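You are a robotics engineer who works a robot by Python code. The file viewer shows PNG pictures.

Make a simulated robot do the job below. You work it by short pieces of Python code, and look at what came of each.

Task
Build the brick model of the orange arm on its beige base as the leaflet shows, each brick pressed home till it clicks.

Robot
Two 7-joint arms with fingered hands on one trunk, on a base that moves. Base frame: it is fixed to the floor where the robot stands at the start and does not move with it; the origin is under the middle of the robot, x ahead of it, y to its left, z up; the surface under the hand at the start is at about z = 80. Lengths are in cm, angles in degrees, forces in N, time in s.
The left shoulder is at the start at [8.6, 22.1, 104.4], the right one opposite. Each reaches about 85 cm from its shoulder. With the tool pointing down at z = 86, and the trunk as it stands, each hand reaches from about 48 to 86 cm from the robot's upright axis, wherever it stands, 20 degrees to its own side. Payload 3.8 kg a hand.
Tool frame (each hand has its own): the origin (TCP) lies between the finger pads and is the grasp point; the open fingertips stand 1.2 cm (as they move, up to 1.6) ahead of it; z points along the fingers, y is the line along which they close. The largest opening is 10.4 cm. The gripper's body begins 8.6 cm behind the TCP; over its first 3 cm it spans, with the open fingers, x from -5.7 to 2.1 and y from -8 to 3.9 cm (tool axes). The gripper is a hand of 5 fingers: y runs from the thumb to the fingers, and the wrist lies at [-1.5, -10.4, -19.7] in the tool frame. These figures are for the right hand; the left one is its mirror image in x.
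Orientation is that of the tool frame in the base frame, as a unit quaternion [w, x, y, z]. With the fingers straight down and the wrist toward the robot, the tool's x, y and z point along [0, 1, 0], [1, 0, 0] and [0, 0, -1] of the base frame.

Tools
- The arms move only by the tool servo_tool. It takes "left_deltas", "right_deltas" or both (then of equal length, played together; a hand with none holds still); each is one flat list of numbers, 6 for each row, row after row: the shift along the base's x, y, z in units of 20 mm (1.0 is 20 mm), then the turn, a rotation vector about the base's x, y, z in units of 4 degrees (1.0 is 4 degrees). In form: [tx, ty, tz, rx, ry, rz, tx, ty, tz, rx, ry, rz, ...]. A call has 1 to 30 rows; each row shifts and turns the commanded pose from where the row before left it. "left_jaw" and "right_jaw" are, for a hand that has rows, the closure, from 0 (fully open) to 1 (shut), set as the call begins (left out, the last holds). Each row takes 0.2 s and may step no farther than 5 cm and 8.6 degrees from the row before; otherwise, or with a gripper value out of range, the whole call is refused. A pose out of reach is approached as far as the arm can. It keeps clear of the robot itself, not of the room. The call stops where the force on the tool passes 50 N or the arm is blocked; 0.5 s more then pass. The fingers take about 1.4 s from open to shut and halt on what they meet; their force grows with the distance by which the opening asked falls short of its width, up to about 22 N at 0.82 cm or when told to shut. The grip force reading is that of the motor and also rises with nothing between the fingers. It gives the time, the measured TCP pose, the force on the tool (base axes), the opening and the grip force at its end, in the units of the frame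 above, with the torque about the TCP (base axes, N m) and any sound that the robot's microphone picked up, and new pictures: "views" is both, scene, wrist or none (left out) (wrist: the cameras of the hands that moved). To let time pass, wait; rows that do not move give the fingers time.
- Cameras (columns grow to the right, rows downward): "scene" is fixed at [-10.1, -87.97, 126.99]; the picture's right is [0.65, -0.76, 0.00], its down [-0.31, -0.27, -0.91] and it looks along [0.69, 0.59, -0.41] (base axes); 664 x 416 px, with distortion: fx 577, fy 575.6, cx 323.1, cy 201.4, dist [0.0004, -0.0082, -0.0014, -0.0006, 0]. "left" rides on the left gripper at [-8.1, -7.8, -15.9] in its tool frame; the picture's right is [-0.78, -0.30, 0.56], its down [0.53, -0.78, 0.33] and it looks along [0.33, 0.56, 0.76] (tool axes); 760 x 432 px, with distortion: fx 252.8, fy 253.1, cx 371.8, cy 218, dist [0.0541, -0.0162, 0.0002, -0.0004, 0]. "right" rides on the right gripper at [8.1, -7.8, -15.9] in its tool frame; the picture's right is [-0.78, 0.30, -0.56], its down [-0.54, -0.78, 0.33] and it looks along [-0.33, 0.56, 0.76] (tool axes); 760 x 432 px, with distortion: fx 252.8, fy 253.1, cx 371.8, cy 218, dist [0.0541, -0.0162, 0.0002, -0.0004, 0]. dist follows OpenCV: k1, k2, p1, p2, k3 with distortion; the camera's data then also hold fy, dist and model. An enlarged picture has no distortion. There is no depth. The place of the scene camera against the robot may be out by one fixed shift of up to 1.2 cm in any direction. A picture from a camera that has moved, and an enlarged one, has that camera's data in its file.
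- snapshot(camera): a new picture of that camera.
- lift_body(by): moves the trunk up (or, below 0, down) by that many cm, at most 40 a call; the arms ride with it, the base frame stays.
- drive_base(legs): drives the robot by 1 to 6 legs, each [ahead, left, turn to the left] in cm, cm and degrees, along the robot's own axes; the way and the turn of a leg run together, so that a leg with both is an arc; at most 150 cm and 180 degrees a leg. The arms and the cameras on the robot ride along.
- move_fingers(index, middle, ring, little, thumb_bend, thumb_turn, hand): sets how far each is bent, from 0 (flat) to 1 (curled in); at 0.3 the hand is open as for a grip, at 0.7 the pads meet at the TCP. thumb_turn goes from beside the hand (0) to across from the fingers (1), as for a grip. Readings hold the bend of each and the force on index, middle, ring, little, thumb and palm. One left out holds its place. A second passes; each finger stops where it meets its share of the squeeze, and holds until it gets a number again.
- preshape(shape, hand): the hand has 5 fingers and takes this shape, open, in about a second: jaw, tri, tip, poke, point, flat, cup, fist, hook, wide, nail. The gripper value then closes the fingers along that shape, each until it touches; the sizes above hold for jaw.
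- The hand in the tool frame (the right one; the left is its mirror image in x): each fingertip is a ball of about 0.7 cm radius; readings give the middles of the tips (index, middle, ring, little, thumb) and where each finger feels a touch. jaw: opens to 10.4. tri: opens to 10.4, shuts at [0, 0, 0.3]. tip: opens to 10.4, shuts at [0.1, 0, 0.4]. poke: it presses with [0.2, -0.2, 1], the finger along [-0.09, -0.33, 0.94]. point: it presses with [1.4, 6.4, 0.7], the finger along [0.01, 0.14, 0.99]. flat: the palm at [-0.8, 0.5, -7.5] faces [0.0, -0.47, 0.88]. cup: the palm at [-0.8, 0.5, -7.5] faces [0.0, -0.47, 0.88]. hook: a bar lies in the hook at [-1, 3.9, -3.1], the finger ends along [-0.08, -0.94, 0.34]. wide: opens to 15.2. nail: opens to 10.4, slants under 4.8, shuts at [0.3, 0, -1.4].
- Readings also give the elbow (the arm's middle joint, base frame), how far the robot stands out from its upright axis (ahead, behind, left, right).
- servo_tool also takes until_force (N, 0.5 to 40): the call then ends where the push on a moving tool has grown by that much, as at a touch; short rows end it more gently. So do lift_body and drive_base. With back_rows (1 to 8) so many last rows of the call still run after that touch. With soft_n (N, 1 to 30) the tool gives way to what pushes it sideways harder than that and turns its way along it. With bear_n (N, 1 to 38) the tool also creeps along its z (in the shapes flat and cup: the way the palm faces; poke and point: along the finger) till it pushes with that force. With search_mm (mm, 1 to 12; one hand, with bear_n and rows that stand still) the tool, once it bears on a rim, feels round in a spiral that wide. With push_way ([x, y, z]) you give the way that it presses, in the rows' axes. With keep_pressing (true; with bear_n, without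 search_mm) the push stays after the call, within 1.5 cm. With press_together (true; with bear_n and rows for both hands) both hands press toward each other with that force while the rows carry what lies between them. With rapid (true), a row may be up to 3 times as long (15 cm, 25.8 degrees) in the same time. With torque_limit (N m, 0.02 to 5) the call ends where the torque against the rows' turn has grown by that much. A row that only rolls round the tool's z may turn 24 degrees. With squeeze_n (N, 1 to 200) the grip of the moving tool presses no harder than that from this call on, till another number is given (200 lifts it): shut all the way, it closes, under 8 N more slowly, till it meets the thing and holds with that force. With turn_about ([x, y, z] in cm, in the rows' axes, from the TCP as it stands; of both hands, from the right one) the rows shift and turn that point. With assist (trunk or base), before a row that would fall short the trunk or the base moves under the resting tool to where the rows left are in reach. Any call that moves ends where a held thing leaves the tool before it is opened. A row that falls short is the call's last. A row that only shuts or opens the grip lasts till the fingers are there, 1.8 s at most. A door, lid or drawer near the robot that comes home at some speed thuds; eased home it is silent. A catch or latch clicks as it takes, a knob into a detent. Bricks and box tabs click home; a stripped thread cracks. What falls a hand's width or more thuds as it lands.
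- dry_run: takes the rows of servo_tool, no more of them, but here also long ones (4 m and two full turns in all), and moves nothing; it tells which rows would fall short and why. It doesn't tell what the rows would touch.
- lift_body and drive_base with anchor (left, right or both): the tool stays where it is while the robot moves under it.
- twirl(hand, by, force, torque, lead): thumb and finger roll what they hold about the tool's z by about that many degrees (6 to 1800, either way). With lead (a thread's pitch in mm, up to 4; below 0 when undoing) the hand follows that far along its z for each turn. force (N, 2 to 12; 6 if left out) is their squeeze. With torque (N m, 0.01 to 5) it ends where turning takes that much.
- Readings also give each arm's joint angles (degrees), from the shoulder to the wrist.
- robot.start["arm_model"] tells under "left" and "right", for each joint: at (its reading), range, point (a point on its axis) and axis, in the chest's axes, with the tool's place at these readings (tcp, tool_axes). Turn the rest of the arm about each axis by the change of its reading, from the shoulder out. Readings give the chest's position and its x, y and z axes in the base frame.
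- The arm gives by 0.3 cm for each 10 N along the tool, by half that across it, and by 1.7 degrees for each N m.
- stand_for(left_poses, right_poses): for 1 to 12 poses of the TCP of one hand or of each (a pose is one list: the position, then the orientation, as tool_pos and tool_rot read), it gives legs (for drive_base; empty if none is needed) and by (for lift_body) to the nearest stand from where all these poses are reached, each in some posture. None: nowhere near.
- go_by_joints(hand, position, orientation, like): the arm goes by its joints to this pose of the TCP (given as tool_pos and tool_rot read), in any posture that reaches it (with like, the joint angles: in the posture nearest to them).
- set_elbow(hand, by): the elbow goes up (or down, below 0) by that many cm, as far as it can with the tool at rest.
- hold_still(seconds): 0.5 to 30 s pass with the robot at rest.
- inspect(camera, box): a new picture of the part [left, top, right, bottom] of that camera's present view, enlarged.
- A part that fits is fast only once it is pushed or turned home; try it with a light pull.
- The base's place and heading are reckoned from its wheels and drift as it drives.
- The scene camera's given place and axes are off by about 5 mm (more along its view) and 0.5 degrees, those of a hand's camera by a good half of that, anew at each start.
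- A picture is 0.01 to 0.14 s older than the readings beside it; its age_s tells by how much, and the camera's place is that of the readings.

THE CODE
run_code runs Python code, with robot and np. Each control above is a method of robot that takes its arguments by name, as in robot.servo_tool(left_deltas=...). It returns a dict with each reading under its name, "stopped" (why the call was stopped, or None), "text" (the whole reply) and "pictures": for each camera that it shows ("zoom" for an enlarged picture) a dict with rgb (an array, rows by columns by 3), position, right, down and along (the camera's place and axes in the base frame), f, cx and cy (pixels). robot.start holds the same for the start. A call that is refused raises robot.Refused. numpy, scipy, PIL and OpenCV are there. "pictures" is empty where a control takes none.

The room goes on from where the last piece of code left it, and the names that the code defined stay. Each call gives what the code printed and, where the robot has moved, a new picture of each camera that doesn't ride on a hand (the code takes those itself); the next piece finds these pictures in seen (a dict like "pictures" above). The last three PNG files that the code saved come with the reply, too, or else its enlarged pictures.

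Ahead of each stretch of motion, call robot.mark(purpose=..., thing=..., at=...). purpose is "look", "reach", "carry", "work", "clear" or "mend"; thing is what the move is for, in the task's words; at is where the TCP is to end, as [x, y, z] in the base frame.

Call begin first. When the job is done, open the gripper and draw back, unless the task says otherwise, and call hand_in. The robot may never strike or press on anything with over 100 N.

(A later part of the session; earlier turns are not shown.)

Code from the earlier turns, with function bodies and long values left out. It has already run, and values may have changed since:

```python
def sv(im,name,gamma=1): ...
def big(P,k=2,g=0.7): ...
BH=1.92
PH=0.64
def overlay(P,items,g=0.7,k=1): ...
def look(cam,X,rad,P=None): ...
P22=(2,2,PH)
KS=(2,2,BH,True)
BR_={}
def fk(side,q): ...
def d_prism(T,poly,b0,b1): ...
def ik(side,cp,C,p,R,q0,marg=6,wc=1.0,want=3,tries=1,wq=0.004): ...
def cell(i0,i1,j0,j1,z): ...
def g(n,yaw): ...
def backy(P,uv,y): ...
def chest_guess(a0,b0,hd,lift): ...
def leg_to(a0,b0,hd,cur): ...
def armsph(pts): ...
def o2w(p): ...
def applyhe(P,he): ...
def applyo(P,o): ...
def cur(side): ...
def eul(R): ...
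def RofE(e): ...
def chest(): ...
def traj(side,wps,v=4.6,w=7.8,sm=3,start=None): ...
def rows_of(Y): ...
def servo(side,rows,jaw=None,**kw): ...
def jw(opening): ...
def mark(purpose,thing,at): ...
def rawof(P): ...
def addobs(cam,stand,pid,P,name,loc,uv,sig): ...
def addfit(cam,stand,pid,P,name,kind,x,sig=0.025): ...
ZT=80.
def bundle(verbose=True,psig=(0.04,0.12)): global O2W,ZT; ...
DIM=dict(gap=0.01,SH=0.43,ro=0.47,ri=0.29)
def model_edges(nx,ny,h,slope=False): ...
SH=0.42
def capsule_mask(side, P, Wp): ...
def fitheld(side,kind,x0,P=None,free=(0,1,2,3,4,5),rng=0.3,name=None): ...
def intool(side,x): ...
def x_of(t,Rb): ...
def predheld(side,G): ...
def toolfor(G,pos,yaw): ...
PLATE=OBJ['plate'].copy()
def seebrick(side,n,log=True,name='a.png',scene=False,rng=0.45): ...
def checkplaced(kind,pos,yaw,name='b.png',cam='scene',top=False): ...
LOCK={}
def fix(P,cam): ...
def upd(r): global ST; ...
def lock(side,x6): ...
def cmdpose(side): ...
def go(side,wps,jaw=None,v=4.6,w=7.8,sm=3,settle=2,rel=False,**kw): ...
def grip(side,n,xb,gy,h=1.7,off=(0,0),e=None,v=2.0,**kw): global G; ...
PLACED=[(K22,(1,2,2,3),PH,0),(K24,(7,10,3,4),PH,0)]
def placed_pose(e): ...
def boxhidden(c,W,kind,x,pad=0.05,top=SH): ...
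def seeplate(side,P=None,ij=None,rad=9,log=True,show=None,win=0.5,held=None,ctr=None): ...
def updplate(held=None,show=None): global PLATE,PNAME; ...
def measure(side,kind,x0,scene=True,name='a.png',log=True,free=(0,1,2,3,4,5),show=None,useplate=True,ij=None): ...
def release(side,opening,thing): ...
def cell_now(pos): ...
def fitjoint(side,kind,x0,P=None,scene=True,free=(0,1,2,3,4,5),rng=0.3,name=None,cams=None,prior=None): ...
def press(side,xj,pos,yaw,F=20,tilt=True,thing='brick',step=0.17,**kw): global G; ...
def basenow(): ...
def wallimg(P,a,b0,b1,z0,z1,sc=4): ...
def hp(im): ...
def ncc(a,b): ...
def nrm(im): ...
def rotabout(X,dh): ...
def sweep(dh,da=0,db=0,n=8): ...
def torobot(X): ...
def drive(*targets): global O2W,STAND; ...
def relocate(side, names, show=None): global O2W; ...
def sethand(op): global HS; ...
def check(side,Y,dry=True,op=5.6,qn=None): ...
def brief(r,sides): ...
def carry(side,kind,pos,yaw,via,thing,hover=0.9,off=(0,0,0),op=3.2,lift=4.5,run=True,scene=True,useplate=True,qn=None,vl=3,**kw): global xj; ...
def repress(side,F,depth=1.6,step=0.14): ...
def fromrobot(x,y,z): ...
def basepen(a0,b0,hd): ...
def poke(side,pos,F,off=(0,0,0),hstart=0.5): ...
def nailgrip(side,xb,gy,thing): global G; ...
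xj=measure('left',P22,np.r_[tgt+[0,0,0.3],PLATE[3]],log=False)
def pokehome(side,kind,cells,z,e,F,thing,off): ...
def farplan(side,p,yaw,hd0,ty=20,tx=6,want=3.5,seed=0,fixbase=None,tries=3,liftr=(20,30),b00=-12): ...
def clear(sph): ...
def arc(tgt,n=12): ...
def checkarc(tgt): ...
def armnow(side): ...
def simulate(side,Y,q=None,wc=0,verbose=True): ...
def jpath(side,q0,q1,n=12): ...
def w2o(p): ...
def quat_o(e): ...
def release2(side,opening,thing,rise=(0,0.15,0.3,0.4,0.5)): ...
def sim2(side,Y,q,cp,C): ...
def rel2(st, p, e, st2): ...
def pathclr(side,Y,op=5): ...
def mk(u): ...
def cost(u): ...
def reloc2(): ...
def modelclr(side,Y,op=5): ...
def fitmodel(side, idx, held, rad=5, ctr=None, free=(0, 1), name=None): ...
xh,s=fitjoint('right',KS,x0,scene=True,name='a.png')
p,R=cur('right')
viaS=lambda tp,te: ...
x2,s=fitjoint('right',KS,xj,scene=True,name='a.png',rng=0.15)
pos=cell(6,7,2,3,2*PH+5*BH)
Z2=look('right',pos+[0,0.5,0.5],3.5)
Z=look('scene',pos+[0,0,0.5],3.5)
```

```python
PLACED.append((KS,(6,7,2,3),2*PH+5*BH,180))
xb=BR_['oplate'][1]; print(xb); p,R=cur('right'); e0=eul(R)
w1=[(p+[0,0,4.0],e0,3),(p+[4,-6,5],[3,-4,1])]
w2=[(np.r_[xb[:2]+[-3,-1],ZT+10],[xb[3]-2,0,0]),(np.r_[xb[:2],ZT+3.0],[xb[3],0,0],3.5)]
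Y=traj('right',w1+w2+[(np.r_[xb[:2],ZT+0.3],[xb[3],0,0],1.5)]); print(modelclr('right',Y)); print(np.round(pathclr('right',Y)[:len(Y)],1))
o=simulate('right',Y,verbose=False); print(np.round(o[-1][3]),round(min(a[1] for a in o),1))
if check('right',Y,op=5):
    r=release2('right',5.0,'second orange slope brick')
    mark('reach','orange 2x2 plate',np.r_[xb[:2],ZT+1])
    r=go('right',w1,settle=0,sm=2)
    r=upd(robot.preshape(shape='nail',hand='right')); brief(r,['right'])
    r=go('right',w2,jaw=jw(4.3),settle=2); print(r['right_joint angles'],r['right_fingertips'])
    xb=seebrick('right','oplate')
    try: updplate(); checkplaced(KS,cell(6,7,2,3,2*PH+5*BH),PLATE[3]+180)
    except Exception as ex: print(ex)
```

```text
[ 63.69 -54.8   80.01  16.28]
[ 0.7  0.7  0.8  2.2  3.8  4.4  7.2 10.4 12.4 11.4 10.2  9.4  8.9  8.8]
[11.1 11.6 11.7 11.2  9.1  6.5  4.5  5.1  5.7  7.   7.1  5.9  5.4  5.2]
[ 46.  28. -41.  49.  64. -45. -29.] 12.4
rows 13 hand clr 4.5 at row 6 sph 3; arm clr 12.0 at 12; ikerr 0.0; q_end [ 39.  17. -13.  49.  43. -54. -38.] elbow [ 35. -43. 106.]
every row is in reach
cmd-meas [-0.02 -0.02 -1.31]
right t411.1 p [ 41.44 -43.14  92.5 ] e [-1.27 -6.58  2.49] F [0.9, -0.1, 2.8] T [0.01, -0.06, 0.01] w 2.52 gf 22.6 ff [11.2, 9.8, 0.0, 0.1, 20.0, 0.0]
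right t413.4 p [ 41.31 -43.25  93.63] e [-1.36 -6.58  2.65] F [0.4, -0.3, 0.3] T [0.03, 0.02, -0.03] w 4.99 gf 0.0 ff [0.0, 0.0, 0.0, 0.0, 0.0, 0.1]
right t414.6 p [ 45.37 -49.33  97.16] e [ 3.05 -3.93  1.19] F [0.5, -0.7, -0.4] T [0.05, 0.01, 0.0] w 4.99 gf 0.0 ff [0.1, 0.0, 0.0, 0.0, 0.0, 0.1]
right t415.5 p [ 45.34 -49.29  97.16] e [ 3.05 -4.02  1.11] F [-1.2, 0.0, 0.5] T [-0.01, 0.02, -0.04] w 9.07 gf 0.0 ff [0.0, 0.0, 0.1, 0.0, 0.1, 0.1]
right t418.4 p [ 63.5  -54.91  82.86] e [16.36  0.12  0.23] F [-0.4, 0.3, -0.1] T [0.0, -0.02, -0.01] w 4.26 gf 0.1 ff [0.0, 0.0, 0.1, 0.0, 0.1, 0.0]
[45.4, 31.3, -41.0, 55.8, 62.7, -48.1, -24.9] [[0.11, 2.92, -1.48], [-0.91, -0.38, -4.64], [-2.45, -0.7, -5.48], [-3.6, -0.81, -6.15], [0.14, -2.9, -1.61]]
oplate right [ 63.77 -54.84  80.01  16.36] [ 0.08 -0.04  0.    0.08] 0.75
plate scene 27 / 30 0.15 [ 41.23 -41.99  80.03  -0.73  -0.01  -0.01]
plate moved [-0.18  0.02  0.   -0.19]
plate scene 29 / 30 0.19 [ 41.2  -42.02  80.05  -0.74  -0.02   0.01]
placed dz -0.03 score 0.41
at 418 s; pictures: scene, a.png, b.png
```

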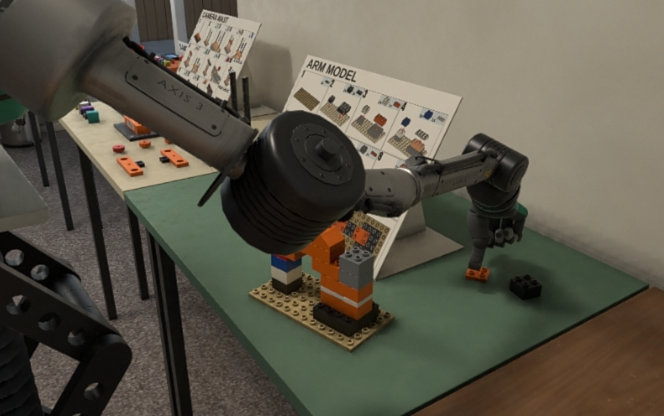

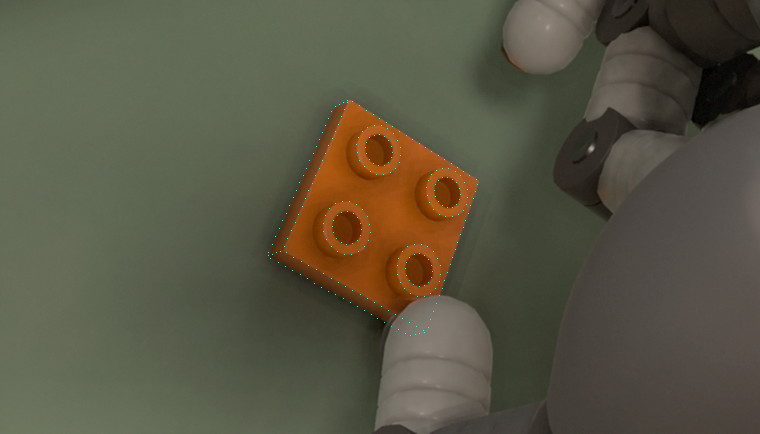

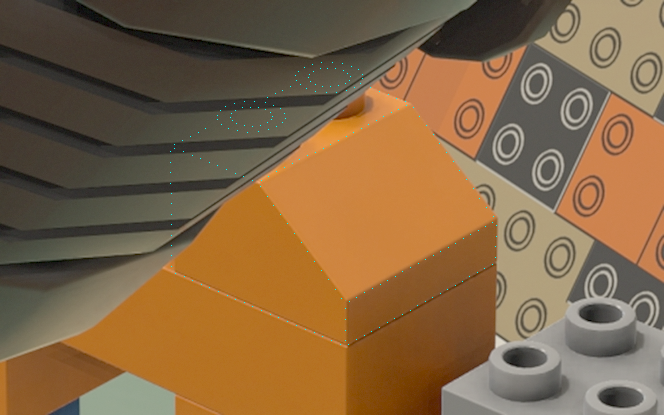

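```python
r=nailgrip('right',xb,xb[3],'orange 2x2 plate')
if r is not None:
    G=intool('right',xb); print(G[0])
    mark('carry','orange 2x2 plate',cell(9,10,2,3,2*PH+5*BH))
    r=servo('right',np.tile([0,0,0.4,0,0,0],(5,1))); print(r['right_fingertips'],r['right_touch'])
    x0=predheld('right',G); xh,s=fitjoint('right',P22,x0,scene=True,name='a.png'); print(xh,x0,s)
```

```text
right t421.4 p [ 63.66 -54.92  79.35] e [16.52 -0.07 -0.48] F [0.8, -0.4, 1.0] T [0.01, 0.01, 0.03] w 4.26 gf 0.0 ff [0.8, 0.1, 0.0, 0.0, 0.7, 0.1]
  >> ["stopped in row 13 (right hand): the force on the tool changed by as much as was asked; the commanded pose now lies on the row's line, as far along as the tool g"]
expected z 79.31903839256496 [[0.04, 2.87, -1.38], [-0.91, -0.38, -4.64], [-2.45, -0.7, -5.48], [-3.6, -0.81, -6.15], [0.14, -2.9, -1.61]] [[0.58, 2.56, -0.55], None, None, None, [-0.21, -2.32, -0.73]]
right t422.6 p [ 63.75 -55.    79.38] e [16.52 -0.07 -0.48] F [0.7, -1.0, 1.9] T [-0.03, 0.0, -0.01] w 2.85 gf 4.6 ff [3.2, 0.0, 0.0, 0.1, 3.5, 0.1]
[[0.19, 1.94, -1.37], [-0.86, -0.41, -4.81], [-2.5, -0.79, -5.62], [-3.6, -0.81, -6.15], [0.21, -2.39, -1.47]] [[0.37, 1.4, -1.18], None, None, None, [0.14, -1.9, -1.21]]
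[ 0.14  0.07 -0.63]
right t424.0 p [ 63.71 -54.86  83.25] e [16.52 -0.17 -0.55] F [-0.3, 0.4, -0.5] T [0.0, -0.03, -0.02] w 2.61 gf 4.8 ff [5.2, 0.1, 0.1, 0.1, 5.2, 0.1]
[[0.32, 1.98, -1.37], [-0.87, -0.27, -5.69], [-2.48, -0.65, -6.42], [-3.63, -0.61, -6.86], [0.18, -2.21, -1.49]] [[0.07, 1.53, -1.08], None, None, None, [-0.02, -1.71, -0.87]]
[ 63.62 -54.74  83.77  17.1   -5.91   1.26] [ 63.73 -54.7   83.88  16.36  -0.07  -0.09] [0.61 0.69]
at 424 s; pictures: scene, a.png
```

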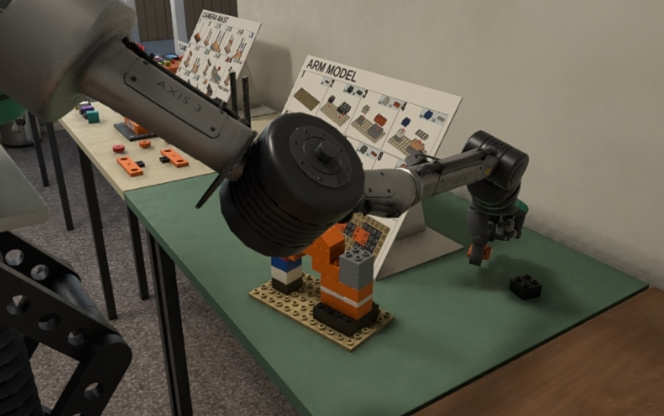

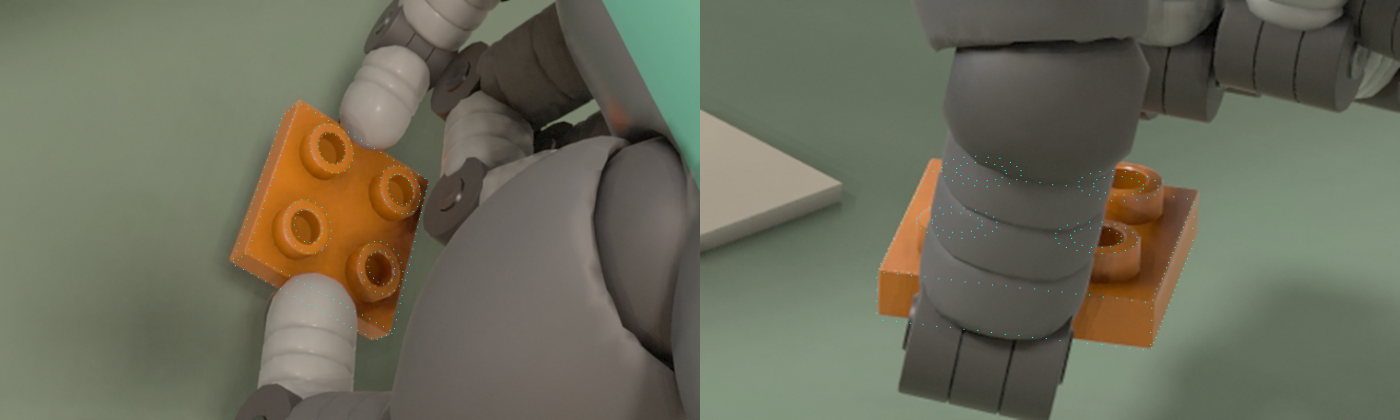

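```python
G=intool('right',xh); p,R=cur('right')
pos=cell(9,10,2,3,2*PH+5*BH)
viaP=lambda tp,te:[(p+[-5,0,7],(eul(R)*2+te)/3,3.5),(tp+[5,-2.5,2.6],te+[3,0,0],3.5)]
carry('right',P22,pos,PLATE[3],viaP,'orange 2x2 plate',lift=0,run=False)
tp,te=toolfor(G,pos+[0,0,SH+0.9],PLATE[3]); Y=traj('right',viaP(tp,te)+[(tp+[0,0,2.2],te,3.8),(tp,te,1.5)]); o=simulate('right',Y,verbose=False); print(np.round(o[-1][3]),max(a[3][3] for a in o)); print(modelclr('right',Y,3.2))
r=carry('right',P22,pos,PLATE[3],viaP,'orange 2x2 plate',lift=0,scene=False,useplate=False)
```

```text
hover [ 41.22 -48.48  91.69] [-1.49  5.15 -3.43]
rows 12 hand clr 5.5 at row 5 sph 3; arm clr 13.8 at 0; ikerr 0.0; q_end [-16.  33.   5. 131.  34. -68.  10.] elbow [ 12. -52. 102.]
every row is in reach
NOT RUN
[ -7.  77. -18. 131.  35. -45.  49.] 131.5792066682363
[10.1 10.2 10.5 11.4 10.2  8.2  6.2  3.6  1.5  1.2  0.3 -0.1 -0.2]
hover [ 41.22 -48.48  91.69] [-1.49  5.15 -3.43]
rows 12 hand clr 5.5 at row 5 sph 3; arm clr 13.8 at 0; ikerr 0.0; q_end [-16.  33.   5. 131.  34. -68.  10.] elbow [ 12. -52. 102.]
every row is in reach
right t427.1 p [ 41.1  -48.58  91.69] e [-1.51  5.29 -3.14] F [-0.7, 0.2, 0.2] T [-0.01, 0.0, -0.02] w 2.6 gf 5.0 ff [5.1, 0.1, 0.0, 0.0, 4.9, 0.0]
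[-4.2, 77.9, -21.2, 131.1, 35.7, -44.3, 50.3] cmd-meas [ 0.12  0.11 -0.04]
plate right 24 / 25 0.23 [ 41.25 -42.01  80.15  -0.85  -0.2   -0.37]
held [ 41.17 -48.56  92.16  -1.43  -2.71  -1.5 ] [0.77]
pred [ 41.03 -48.49  92.21  -0.74   0.15   0.29] target [ 41.15 -48.39  90.89] -0.7307374591519756
at 427 s; pictures: scene, a.png
```

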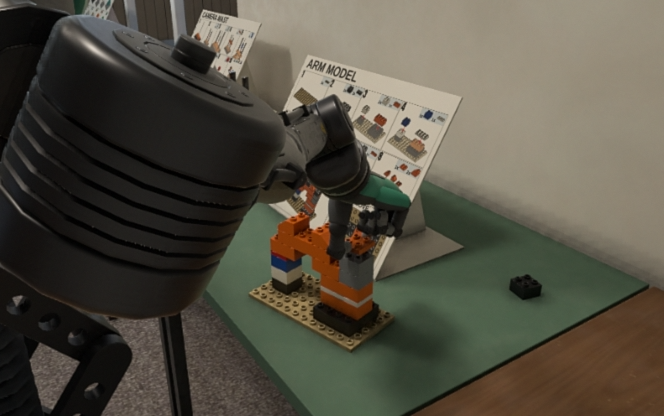

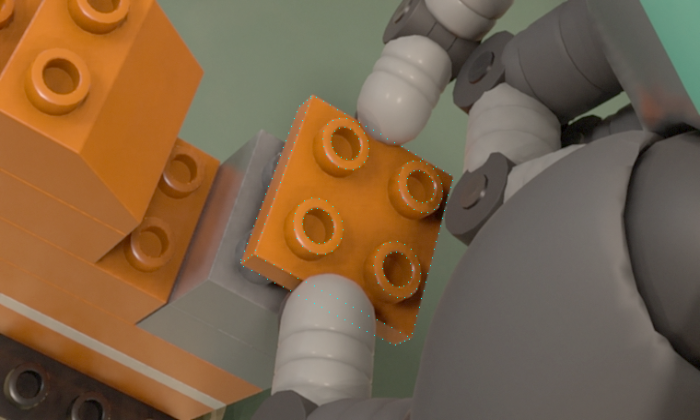

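```python
xj=measure('right',P22,predheld('right',G),scene=True,useplate=True)
print(fitmodel('right',[13,15,12],(P22,xj),ctr=xj[:3]+[0,2,-1],rad=4,name='b.png'))
print(fitmodel('scene',[13,15,9],(P22,xj),ctr=xj[:3]+[0,1,-2],rad=4))
print(cell(9,10,2,3,2*PH+5*BH),PLATE)
```

```text
plate scene 29 / 30 0.21 [ 41.19 -42.03  80.06  -0.74  -0.02   0.02]
plate moved [-0.04 -0.04  0.   -0.01]
plate scene 29 / 30 0.21 [ 41.19 -42.02  80.06  -0.74  -0.02   0.  ]
plate right 24 / 25 0.23 [ 41.25 -42.02  80.15  -0.86  -0.23  -0.35]
held [ 41.06 -48.56  92.23  -1.51  -2.78  -1.1 ] [0.72 0.73]
(array([ 0.02, -0.07,  0.  ]), np.float64(0.66), [91, 212, 235])
(array([0.02, 0.01, 0.  ]), np.float64(0.6), [202, 78, 89])
[ 41.11 -48.43  90.89] [ 41.19 -42.03  80.01  -0.74]
at 427 s; pictures: a.png, b.png
```

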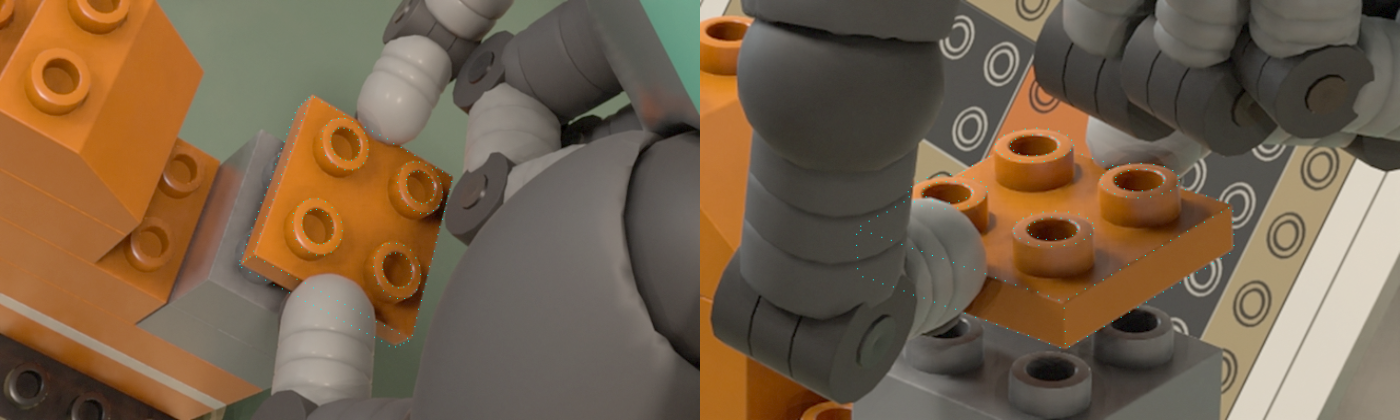

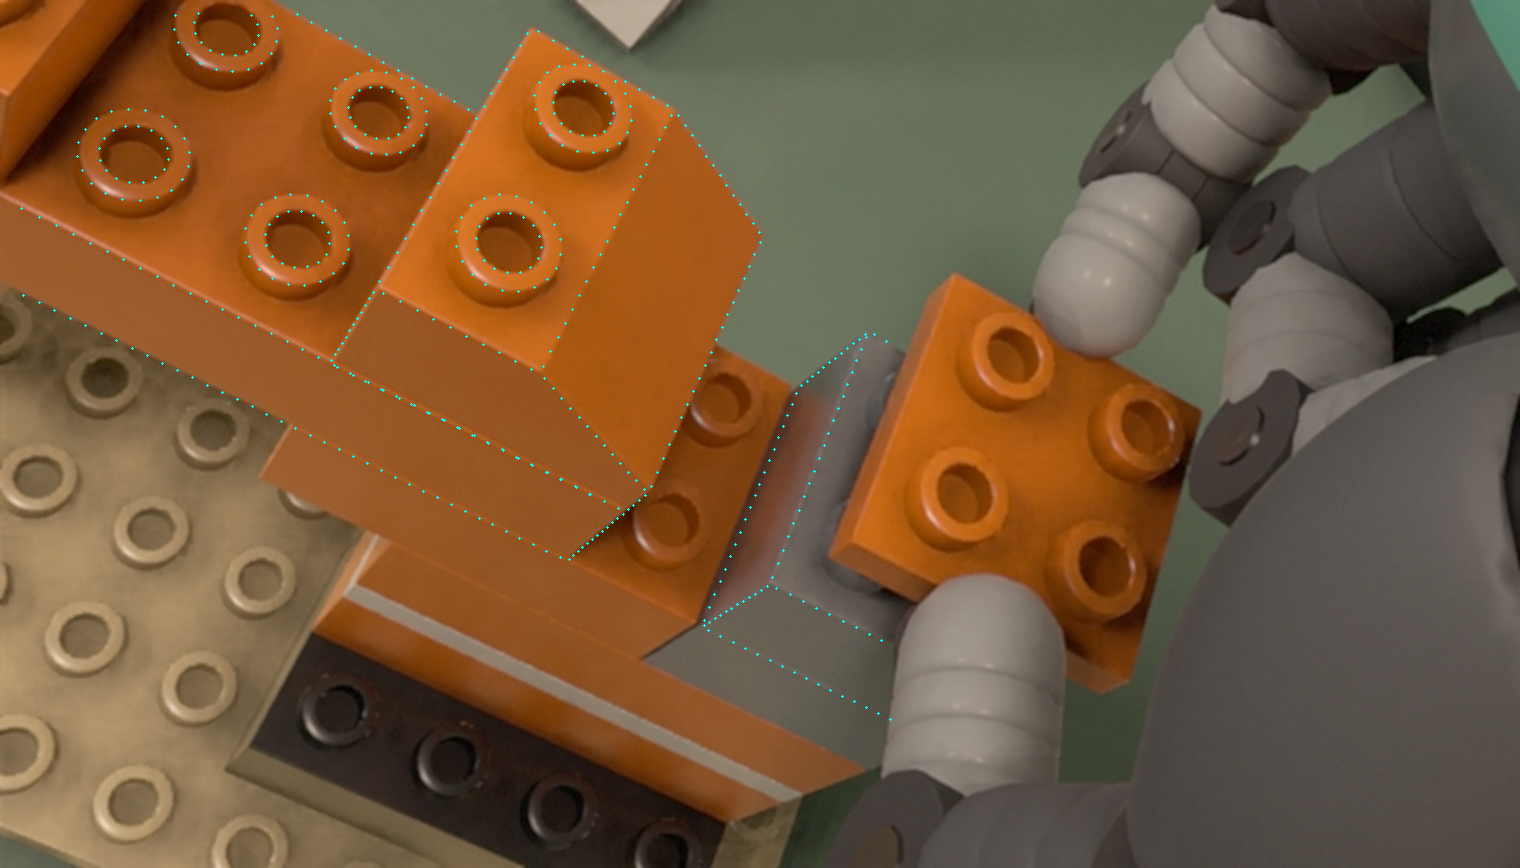

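```python
pos=cell(9,10,2,3,2*PH+5*BH)
r=press('right',xj,pos+[0.02,-0.03,0],PLATE[3],F=7,thing='orange 2x2 plate')
LOCK.clear(); updplate(); pos=cell(9,10,2,3,2*PH+5*BH)
x,s=fitjoint('right',P22,predheld('right',G),scene=True,name='a.png'); print(x,s,pos)
Z=look('scene',pos+[0,0,0.3],3); sv(Z['rgb'],'b.png')
```

```text
corr [ 0.06  0.13 -1.34] [0.64 2.75 1.18] cmd-meas [ 0.12  0.11 -0.04]
right t430.2 p [ 41.3  -48.46  90.29] e [-1.11  7.95 -2.1 ] F [-0.3, 0.5, 2.7] T [-0.05, -0.02, -0.01] w 2.65 gf 4.8 ff [6.3, 0.1, 0.1, 0.0, 6.8, 0.0]
  >> ["stopped in row 13 (right hand): the force on the tool changed by as much as was asked; the commanded pose now lies on the row's line, as far along as the tool g"]
pred [ 41.27 -48.46  90.83  -0.98  -0.09  -0.14] target [ 41.13 -48.46  90.89] no click
plate scene 29 / 30 0.21 [ 41.21 -42.04  80.06  -0.68  -0.02   0.01]
plate moved [ 0.01 -0.01  0.    0.06]
[ 41.12 -48.57  91.33  -0.63   0.29   0.39] [0.71 0.76] [ 41.13 -48.44  90.89]
at 430 s; pictures: scene, a.png, b.png
```

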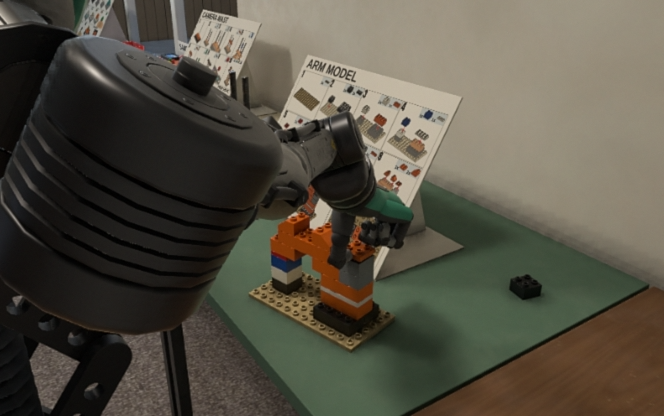

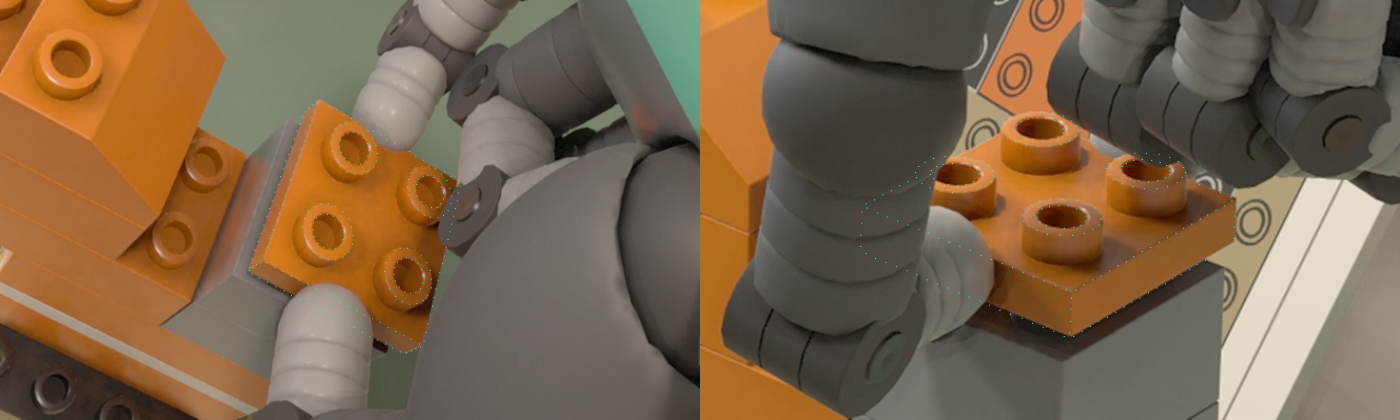

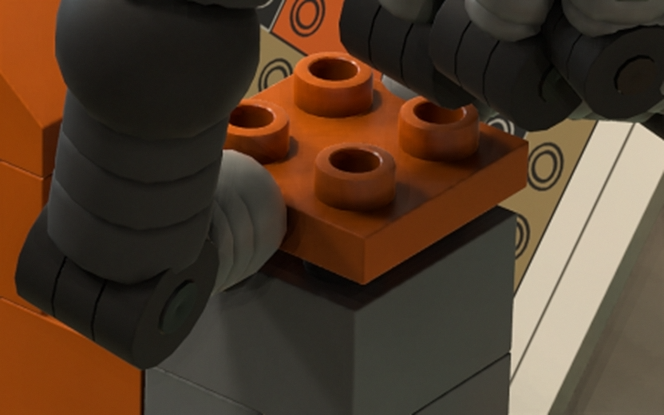

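```python
G=intool('right',x); p,R=cur('right'); c=cmdpose('right')[0]; print('cmd-meas',c-p)
mark('work','orange 2x2 plate',p+[0,0.13,-0.3])
up=0.3-(c-p)[2]
r=servo('right',np.array([[0,0,up/2,0,0,0],[0.0,0.14/2,0,0,0,0],[0]*6,[0]*6]))
LOCK.clear(); updplate(); pos=cell(9,10,2,3,2*PH+5*BH)
x,s=fitjoint('right',P22,predheld('right',G),scene=True,name='a.png',rng=0.15); print(x,s,pos)
print(fitmodel('right',[13,15,12],(P22,x),ctr=x[:3]+[0,2,-1],rad=4)); print(fitmodel('scene',[13,15,9],(P22,x),ctr=x[:3]+[0,1,-2],rad=4))
```

```text
cmd-meas [-0.1  -0.01 -0.11]
right t431.0 p [ 41.14 -48.29  90.68] e [-1.09  7.95 -1.77] F [-0.6, 0.1, 0.3] T [0.04, -0.01, 0.01] w 2.62 gf 4.3 ff [5.4, 0.0, 0.0, 0.1, 5.1, 0.0]
plate scene 29 / 30 0.21 [ 41.16 -42.04  80.06  -0.88  -0.02   0.02]
plate moved [-0.04 -0.01  0.   -0.2 ]
plate scene 29 / 30 0.21 [ 41.16 -42.05  80.06  -0.88  -0.03   0.01]
[ 40.81 -48.17  91.86  -1.82   3.19   3.  ] [0.6  0.46] [ 41.07 -48.44  90.89]
(array([ 0.11, -0.  ,  0.  ]), np.float64(0.68), [54, 212, 237])
(array([0.07, 0.02, 0.  ]), np.float64(0.57), [157, 62, 96])
at 431 s; pictures: scene, a.png
```

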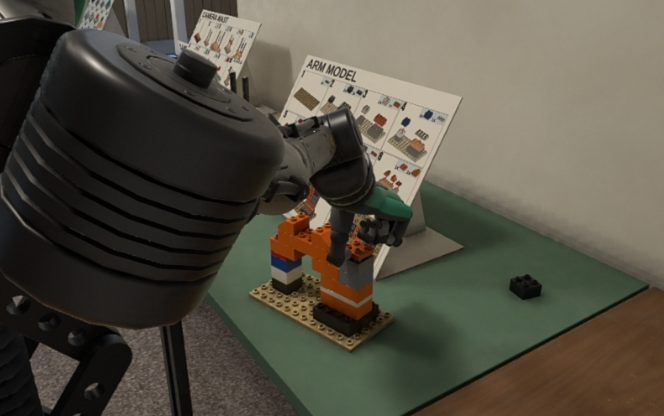

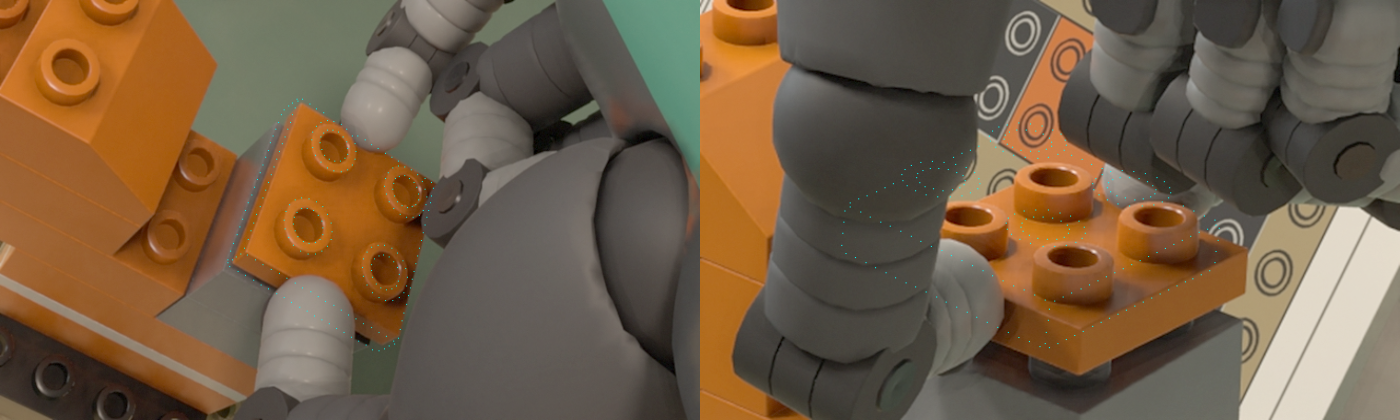

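```python
x0=np.r_[pos[:2]+[0,0.03],91.45,PLATE[3],0,0]
xj=measure('right',P22,x0,scene=True,useplate=True); pos=cell(9,10,2,3,2*PH+5*BH); print(pos)
print(fitmodel('right',[13,15,12],(P22,xj),ctr=xj[:3]+[0,2,-1],rad=4)); print(fitmodel('scene',[13,15,9],(P22,xj),ctr=xj[:3]+[0,1,-2],rad=4))
Z=look('scene',pos+[0,0,0.3],3); sv(big(Z,2),'b.png')
```

```text
plate scene 29 / 30 0.21 [ 41.16 -42.05  80.06  -0.88  -0.03   0.01]
plate moved [-0.01 -0.01  0.   -0.  ]
plate right 22 / 23 0.16 [ 41.3  -42.    80.04  -0.96  -0.1   -0.29]
held [ 41.01 -48.5   91.35  -1.9   -0.92   3.04] [0.72 0.77]
[ 41.06 -48.45  90.89]
(array([ 0.02, -0.07,  0.  ]), np.float64(0.68), [58, 207, 222])
(array([0.02, 0.01, 0.  ]), np.float64(0.61), [120, 66, 116])
at 431 s; pictures: a.png, b.png
```

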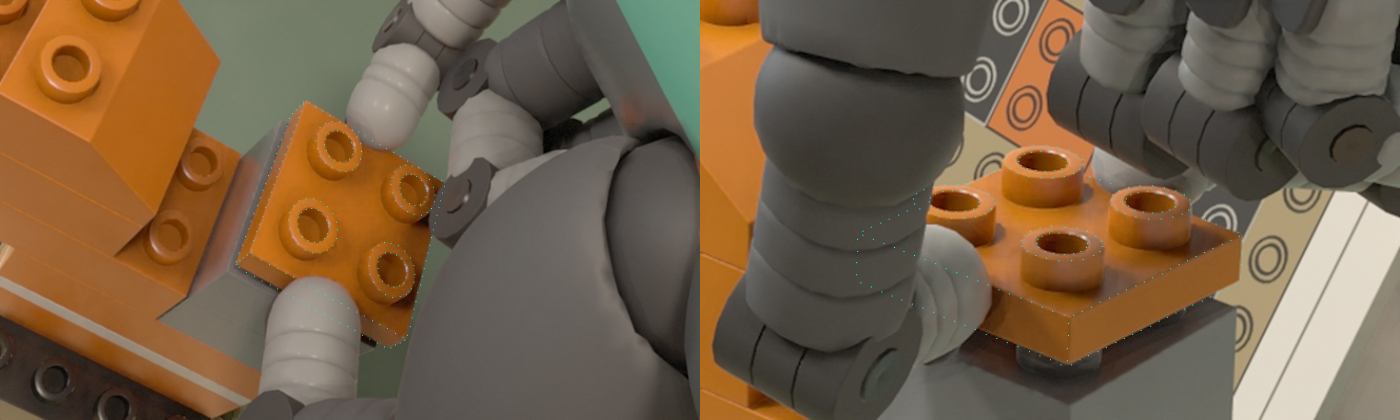

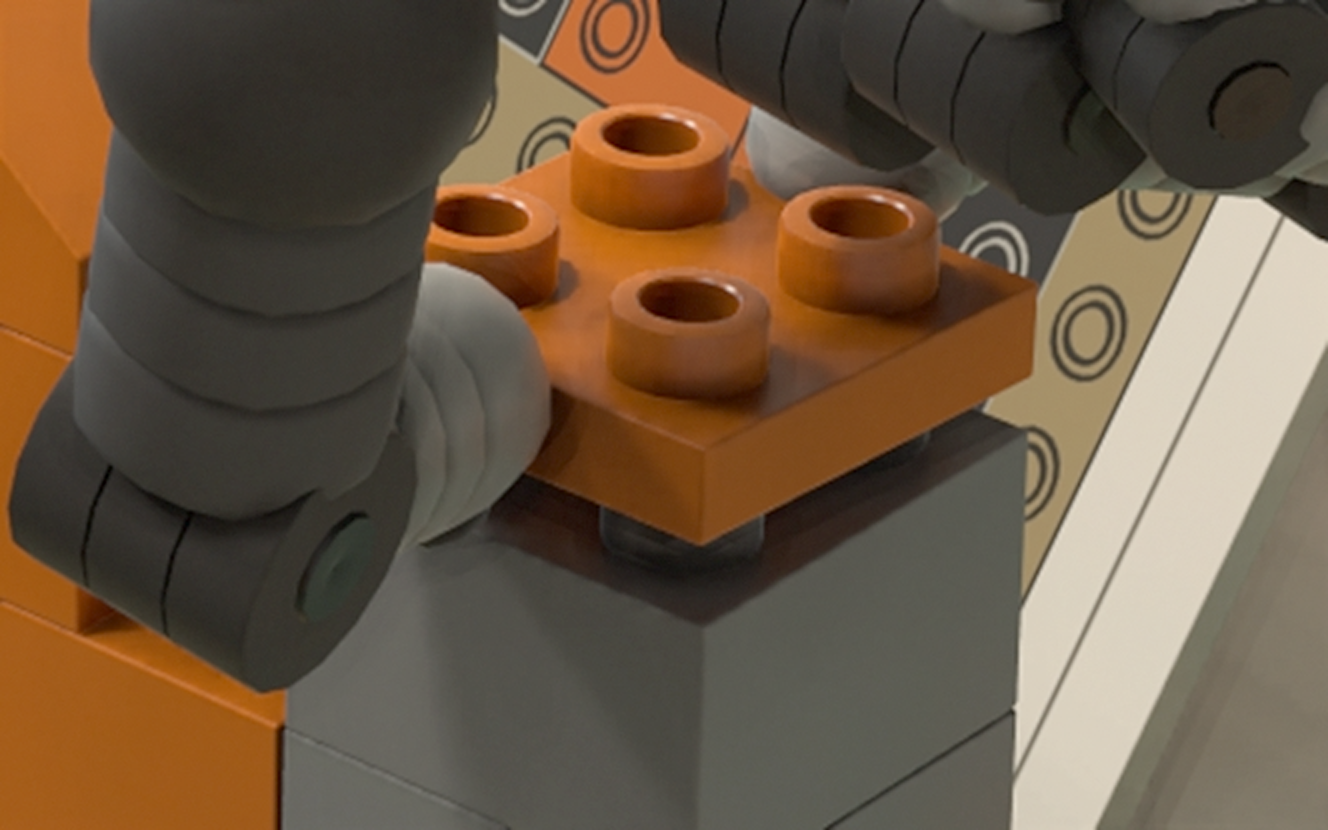

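```python
G=intool('right',xj); p,R=cur('right'); print('cmd-meas',cmdpose('right')[0]-p)
rows=np.vstack([[0.03/2,0.05/2,0,0,0,0.6/4],np.tile([0,0,-0.12/2,0,0,0],(9,1))])
r=servo('right',rows,until_force=7); print([l for l in r['text'].split('\n') if 'heard' in l])
x0=np.r_[pos[:2],91.2,PLATE[3],0,0]
xj=measure('right',P22,x0,scene=True,useplate=True); pos=cell(9,10,2,3,2*PH+5*BH); print(pos)
Z=look('scene',pos+[0,0,0.3],3); sv(big(Z,2),'b.png')
```

```text
cmd-meas [ 0.03  0.05 -0.07]
right t433.3 p [ 41.34 -48.34  90.25] e [-0.52  7.95 -1.81] F [0.6, -0.5, 1.2] T [0.0, 0.08, 0.02] w 2.69 gf 5.2 ff [8.2, 0.1, 0.0, 0.1, 6.5, 0.0]
  >> ["stopped in row 9 (right hand): the force on the tool changed by as much as was asked; the commanded pose now lies on the row's line, as far along as the tool go"]
[]
plate scene 27 / 30 0.17 [ 41.18 -42.04  80.04  -0.93  -0.02  -0.01]
plate moved [ 0.02  0.01  0.   -0.04]
plate right 22 / 23 0.17 [ 41.26 -42.    80.05  -0.97  -0.14  -0.25]
held [ 41.08 -48.46  91.2   -0.56  -0.69   1.14] [0.71 0.75]
[ 41.08 -48.44  90.89]
at 433 s; pictures: scene, a.png, b.png
```

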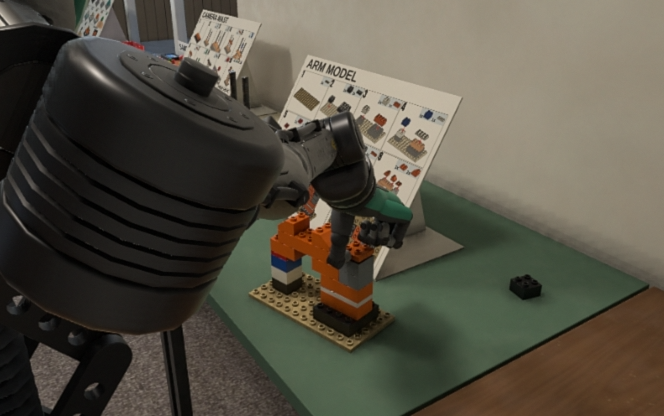

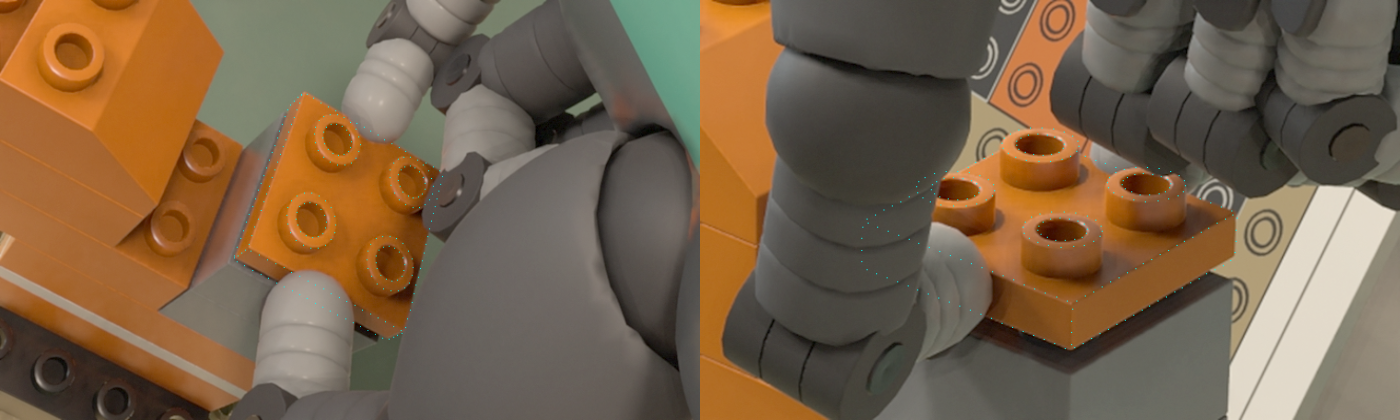

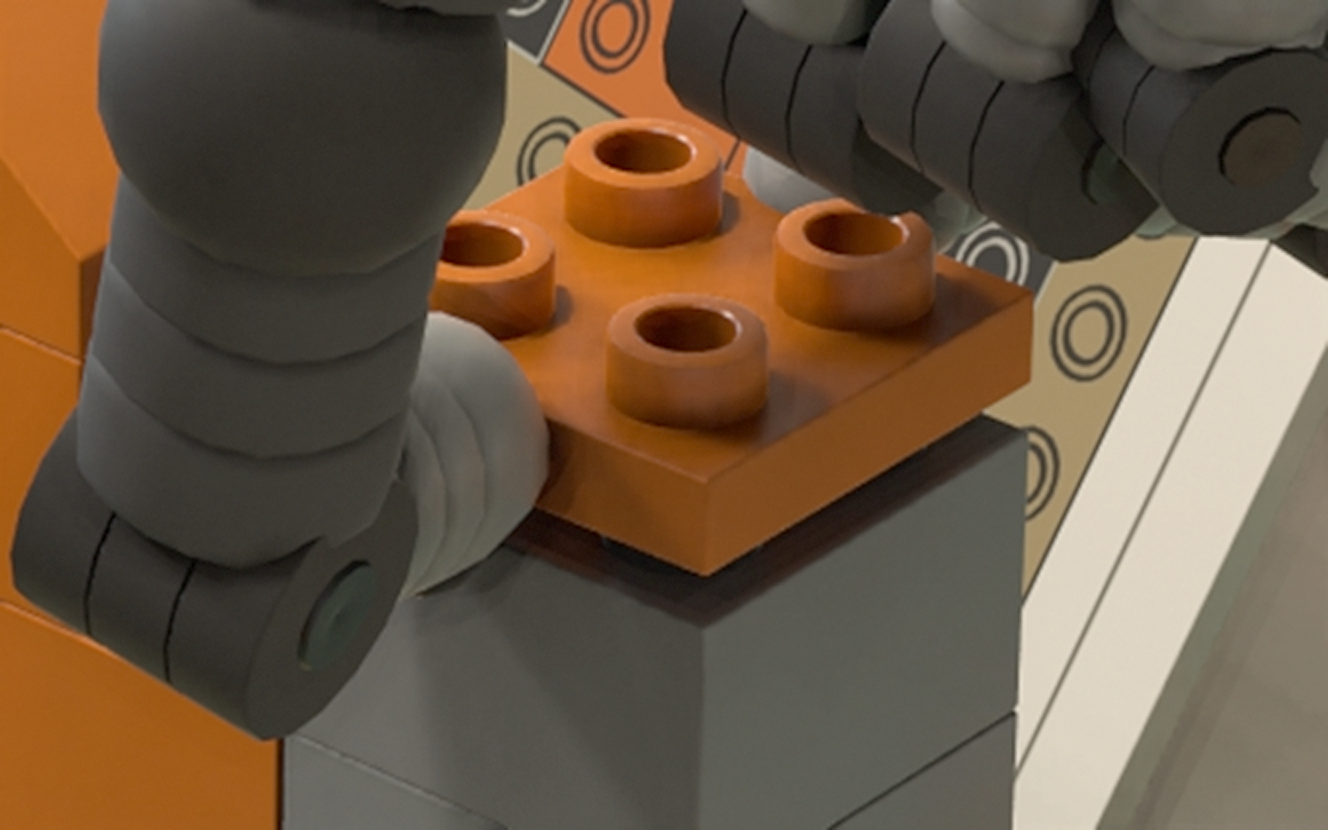

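```python
r=pokehome('right',P22,(9,10,2,3),2*PH+5*BH,[-1,0,0],27,'orange 2x2 plate',np.array([-0.25,0,0]))
```

```text
cmd-meas [-0.12  0.1  -0.07]
right t434.8 p [ 41.32 -48.33  90.2 ] e [-0.53  8.03 -1.89] F [0.2, -0.2, -0.2] T [0.01, 0.01, 0.0] w 4.66 gf 0.0 ff [0.0, 0.1, 0.1, 0.0, 0.0, 0.0]
right t436.1 p [ 40.7  -48.49  94.61] e [-1.04  0.08 -0.08] F [0.3, 0.0, 0.5] T [0.01, 0.04, -0.02] w 4.66 gf 0.1 ff [0.1, 0.0, 0.1, 0.0, 0.0, 0.1]
right t437.7 p [ 40.69 -48.48  94.59] e [-0.88  0.08 -0.08] F [-0.6, 0.0, -0.6] T [0.01, 0.02, -0.02] w 0.0 gf 0.1 ff [0.0, 0.0, 0.0, 0.0, 0.0, 0.0]
[[0.13, 0.28, 0.39], [-0.9, -0.37, -4.1], [-2.58, -0.73, -5.25], [-3.94, -0.93, -5.52], [1.07, 0.06, -3.78]]
plate scene 28 / 30 0.17 [ 41.18 -42.04  80.04  -0.94  -0.03   0.  ]
plate moved [-0.   -0.    0.   -0.01]
[ 41.18 -48.37  91.17  -0.33   0.     0.  ] [0.77] [ 41.07 -48.44  91.17  -0.94]
right t442.2 p [ 40.97 -48.67  92.67] e [-0.72  0.16 -1.3 ] F [-2.4, -1.2, 6.5] T [0.03, -0.02, 0.04] w 0.0 gf 0.1 ff [6.6, 0.0, 0.0, 0.1, 0.0, 0.1]
  >> ['heard: click', "stopped in row 19 (right hand): the force on the tool changed by as much as was asked; the commanded pose now lies on the row's line, as far along as the tool g"]
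tip [ 41.5  -48.59  92.3 ] [0.09, 0.52, 0.38] CLICK
plate scene 29 / 30 0.18 [ 41.39 -42.11  80.05   0.04  -0.02   0.01]
plate moved [ 0.21 -0.07  0.    0.98]
plate scene 29 / 30 0.19 [ 41.39 -42.11  80.05   0.04  -0.03   0.02]
at 442 s; pictures: scene, a.png, b.png
```

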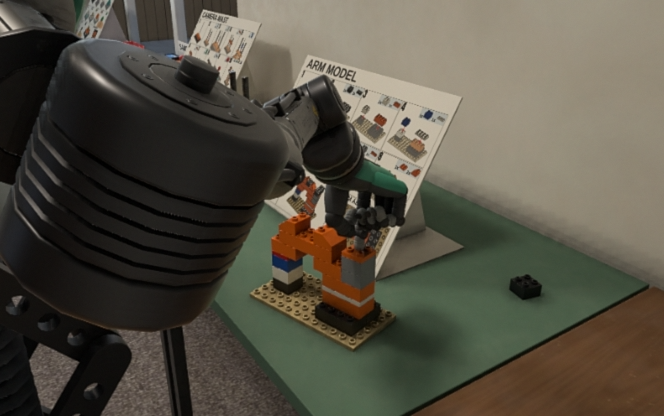

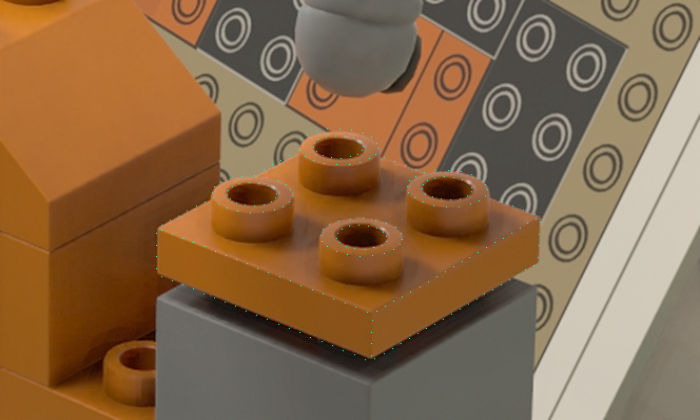

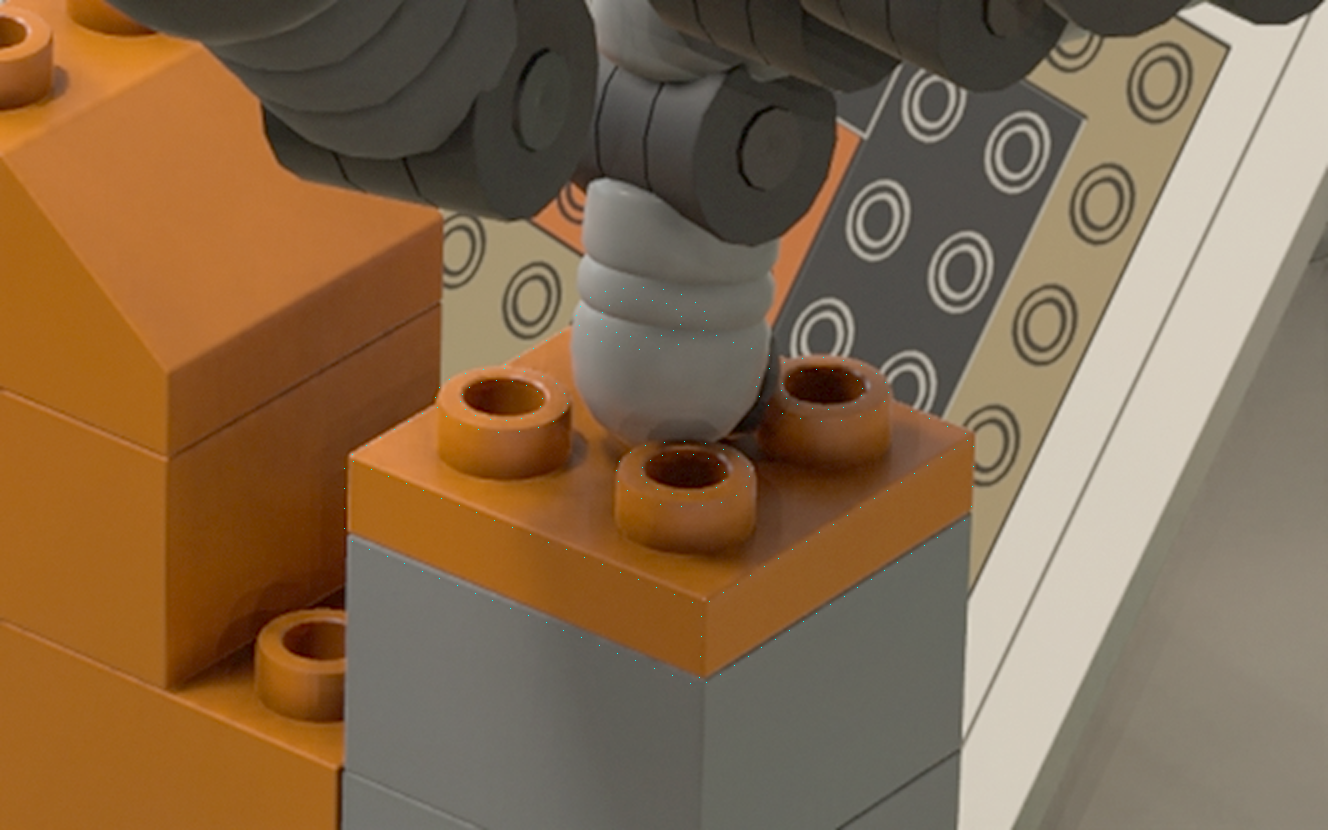

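```python
PLACED.append((P22,(9,10,2,3),2*PH+5*BH,0)); print(DIM)
xb=BR_['blackA'][1]; print(xb); p,R=cur('right'); e0=eul(R); eK=np.array([xb[3],4,4.])
w1=[(p+[-0.1,0,2.5],e0,2.5),(p+[5,-6,3.5],[-6,2,2])]
w2=[(np.r_[xb[:2]+[-3,-0.5],ZT+10.5],eK+[4,0,0]),(np.r_[xb[:2],ZT+4.4],eK,3.5)]
Y=traj('right',w1+w2+[(np.r_[xb[:2],ZT+1.7],eK,1.5)]); print(modelclr('right',Y)); hc=pathclr('right',Y); print(np.round(hc[:len(Y)],1))
o=simulate('right',Y,verbose=False); print(np.round(o[-1][3]),round(min(a[1] for a in o),1))
if check('right',Y,op=5) and hc.min()>1.8:
    mark('clear','orange 2x2 plate',p+[0,0,2.5])
    r=go('right',w1,settle=0,sm=2)
    mark('reach','black 2x2 brick',np.r_[xb[:2],ZT+1.7])
    r=upd(robot.preshape(shape='tri',hand='right')); brief(r,['right'])
    r=go('right',w2,jaw=jw(5.0),settle=2,squeeze_n=200); print(r['right_joint angles'],r['right_fingertips'])
    xb=seebrick('right','blackA')
    try: updplate(); checkplaced(P22,cell(9,10,2,3,2*PH+5*BH),PLATE[3])
    except Exception as ex: print(ex)
```

```text
{'gap': 0.027, 'SH': 0.42, 'ro': 0.462, 'ri': 0.287}
[ 63.88 -62.31  80.01 -27.53]
[ 0.5  0.9  1.6  2.8  4.3  6.8  9.8 13.1 15.4 16.5 15.7 15.  14.7 14.5]
[12.1 12.5 12.4 12.  11.3 11.4 12.3 11.3  8.   5.5  4.   3.3  3.3  3.3]
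[ 46.  28. -37.  49.  34. -50.  27.] 13.6
rows 13 hand clr 3.3 at row 13 sph 20; arm clr 13.2 at 12; ikerr 0.0; q_end [ 41.  18. -11.  49.  17. -54.  15.] elbow [ 36. -43. 106.]
every row is in reach
cmd-meas [-0.01 -0.02 -0.32]
right t443.6 p [ 45.88 -54.65  96.18] e [-6.03  1.93  2.28] F [0.5, 0.0, 0.0] T [-0.02, 0.02, 0.05] w 0.0 gf 0.1 ff [0.0, 0.0, 0.0, 0.0, 0.1, 0.1]
right t444.5 p [ 45.88 -54.62  96.15] e [-6.2   1.85  2.2 ] F [0.8, -0.7, 0.3] T [-0.01, 0.0, 0.01] w 9.53 gf 0.1 ff [0.0, 0.0, 0.1, 0.0, 0.1, 0.0]
right t446.7 p [ 63.8  -62.62  84.48] e [-27.32   4.15   4.31] F [0.1, 0.2, -0.6] T [-0.02, 0.0, -0.01] w 5.02 gf 0.1 ff [0.0, 0.1, 0.0, 0.0, 0.0, 0.1]
[46.0, 30.3, -35.0, 54.8, 33.9, -54.6, 26.9] [[0.82, 3.21, 0.4], [-0.88, 3.19, 0.38], [-2.49, -0.7, -5.5], [-3.58, -0.74, -6.21], [-0.04, -3.35, 0.27]]
blackA right [ 63.88 -62.39  80.01 -27.41] [-0.01 -0.08  0.    0.12] 0.77
plate scene 29 / 30 0.18 [ 41.47 -42.12  80.04   0.4   -0.02   0.01]
plate moved [ 0.08 -0.01  0.    0.36]
plate scene 28 / 31 0.16 [ 41.5  -42.09  80.01   0.43   0.01  -0.01]
placed dz 0.02 score 0.86
at 447 s; pictures: scene, a.png, b.png
```

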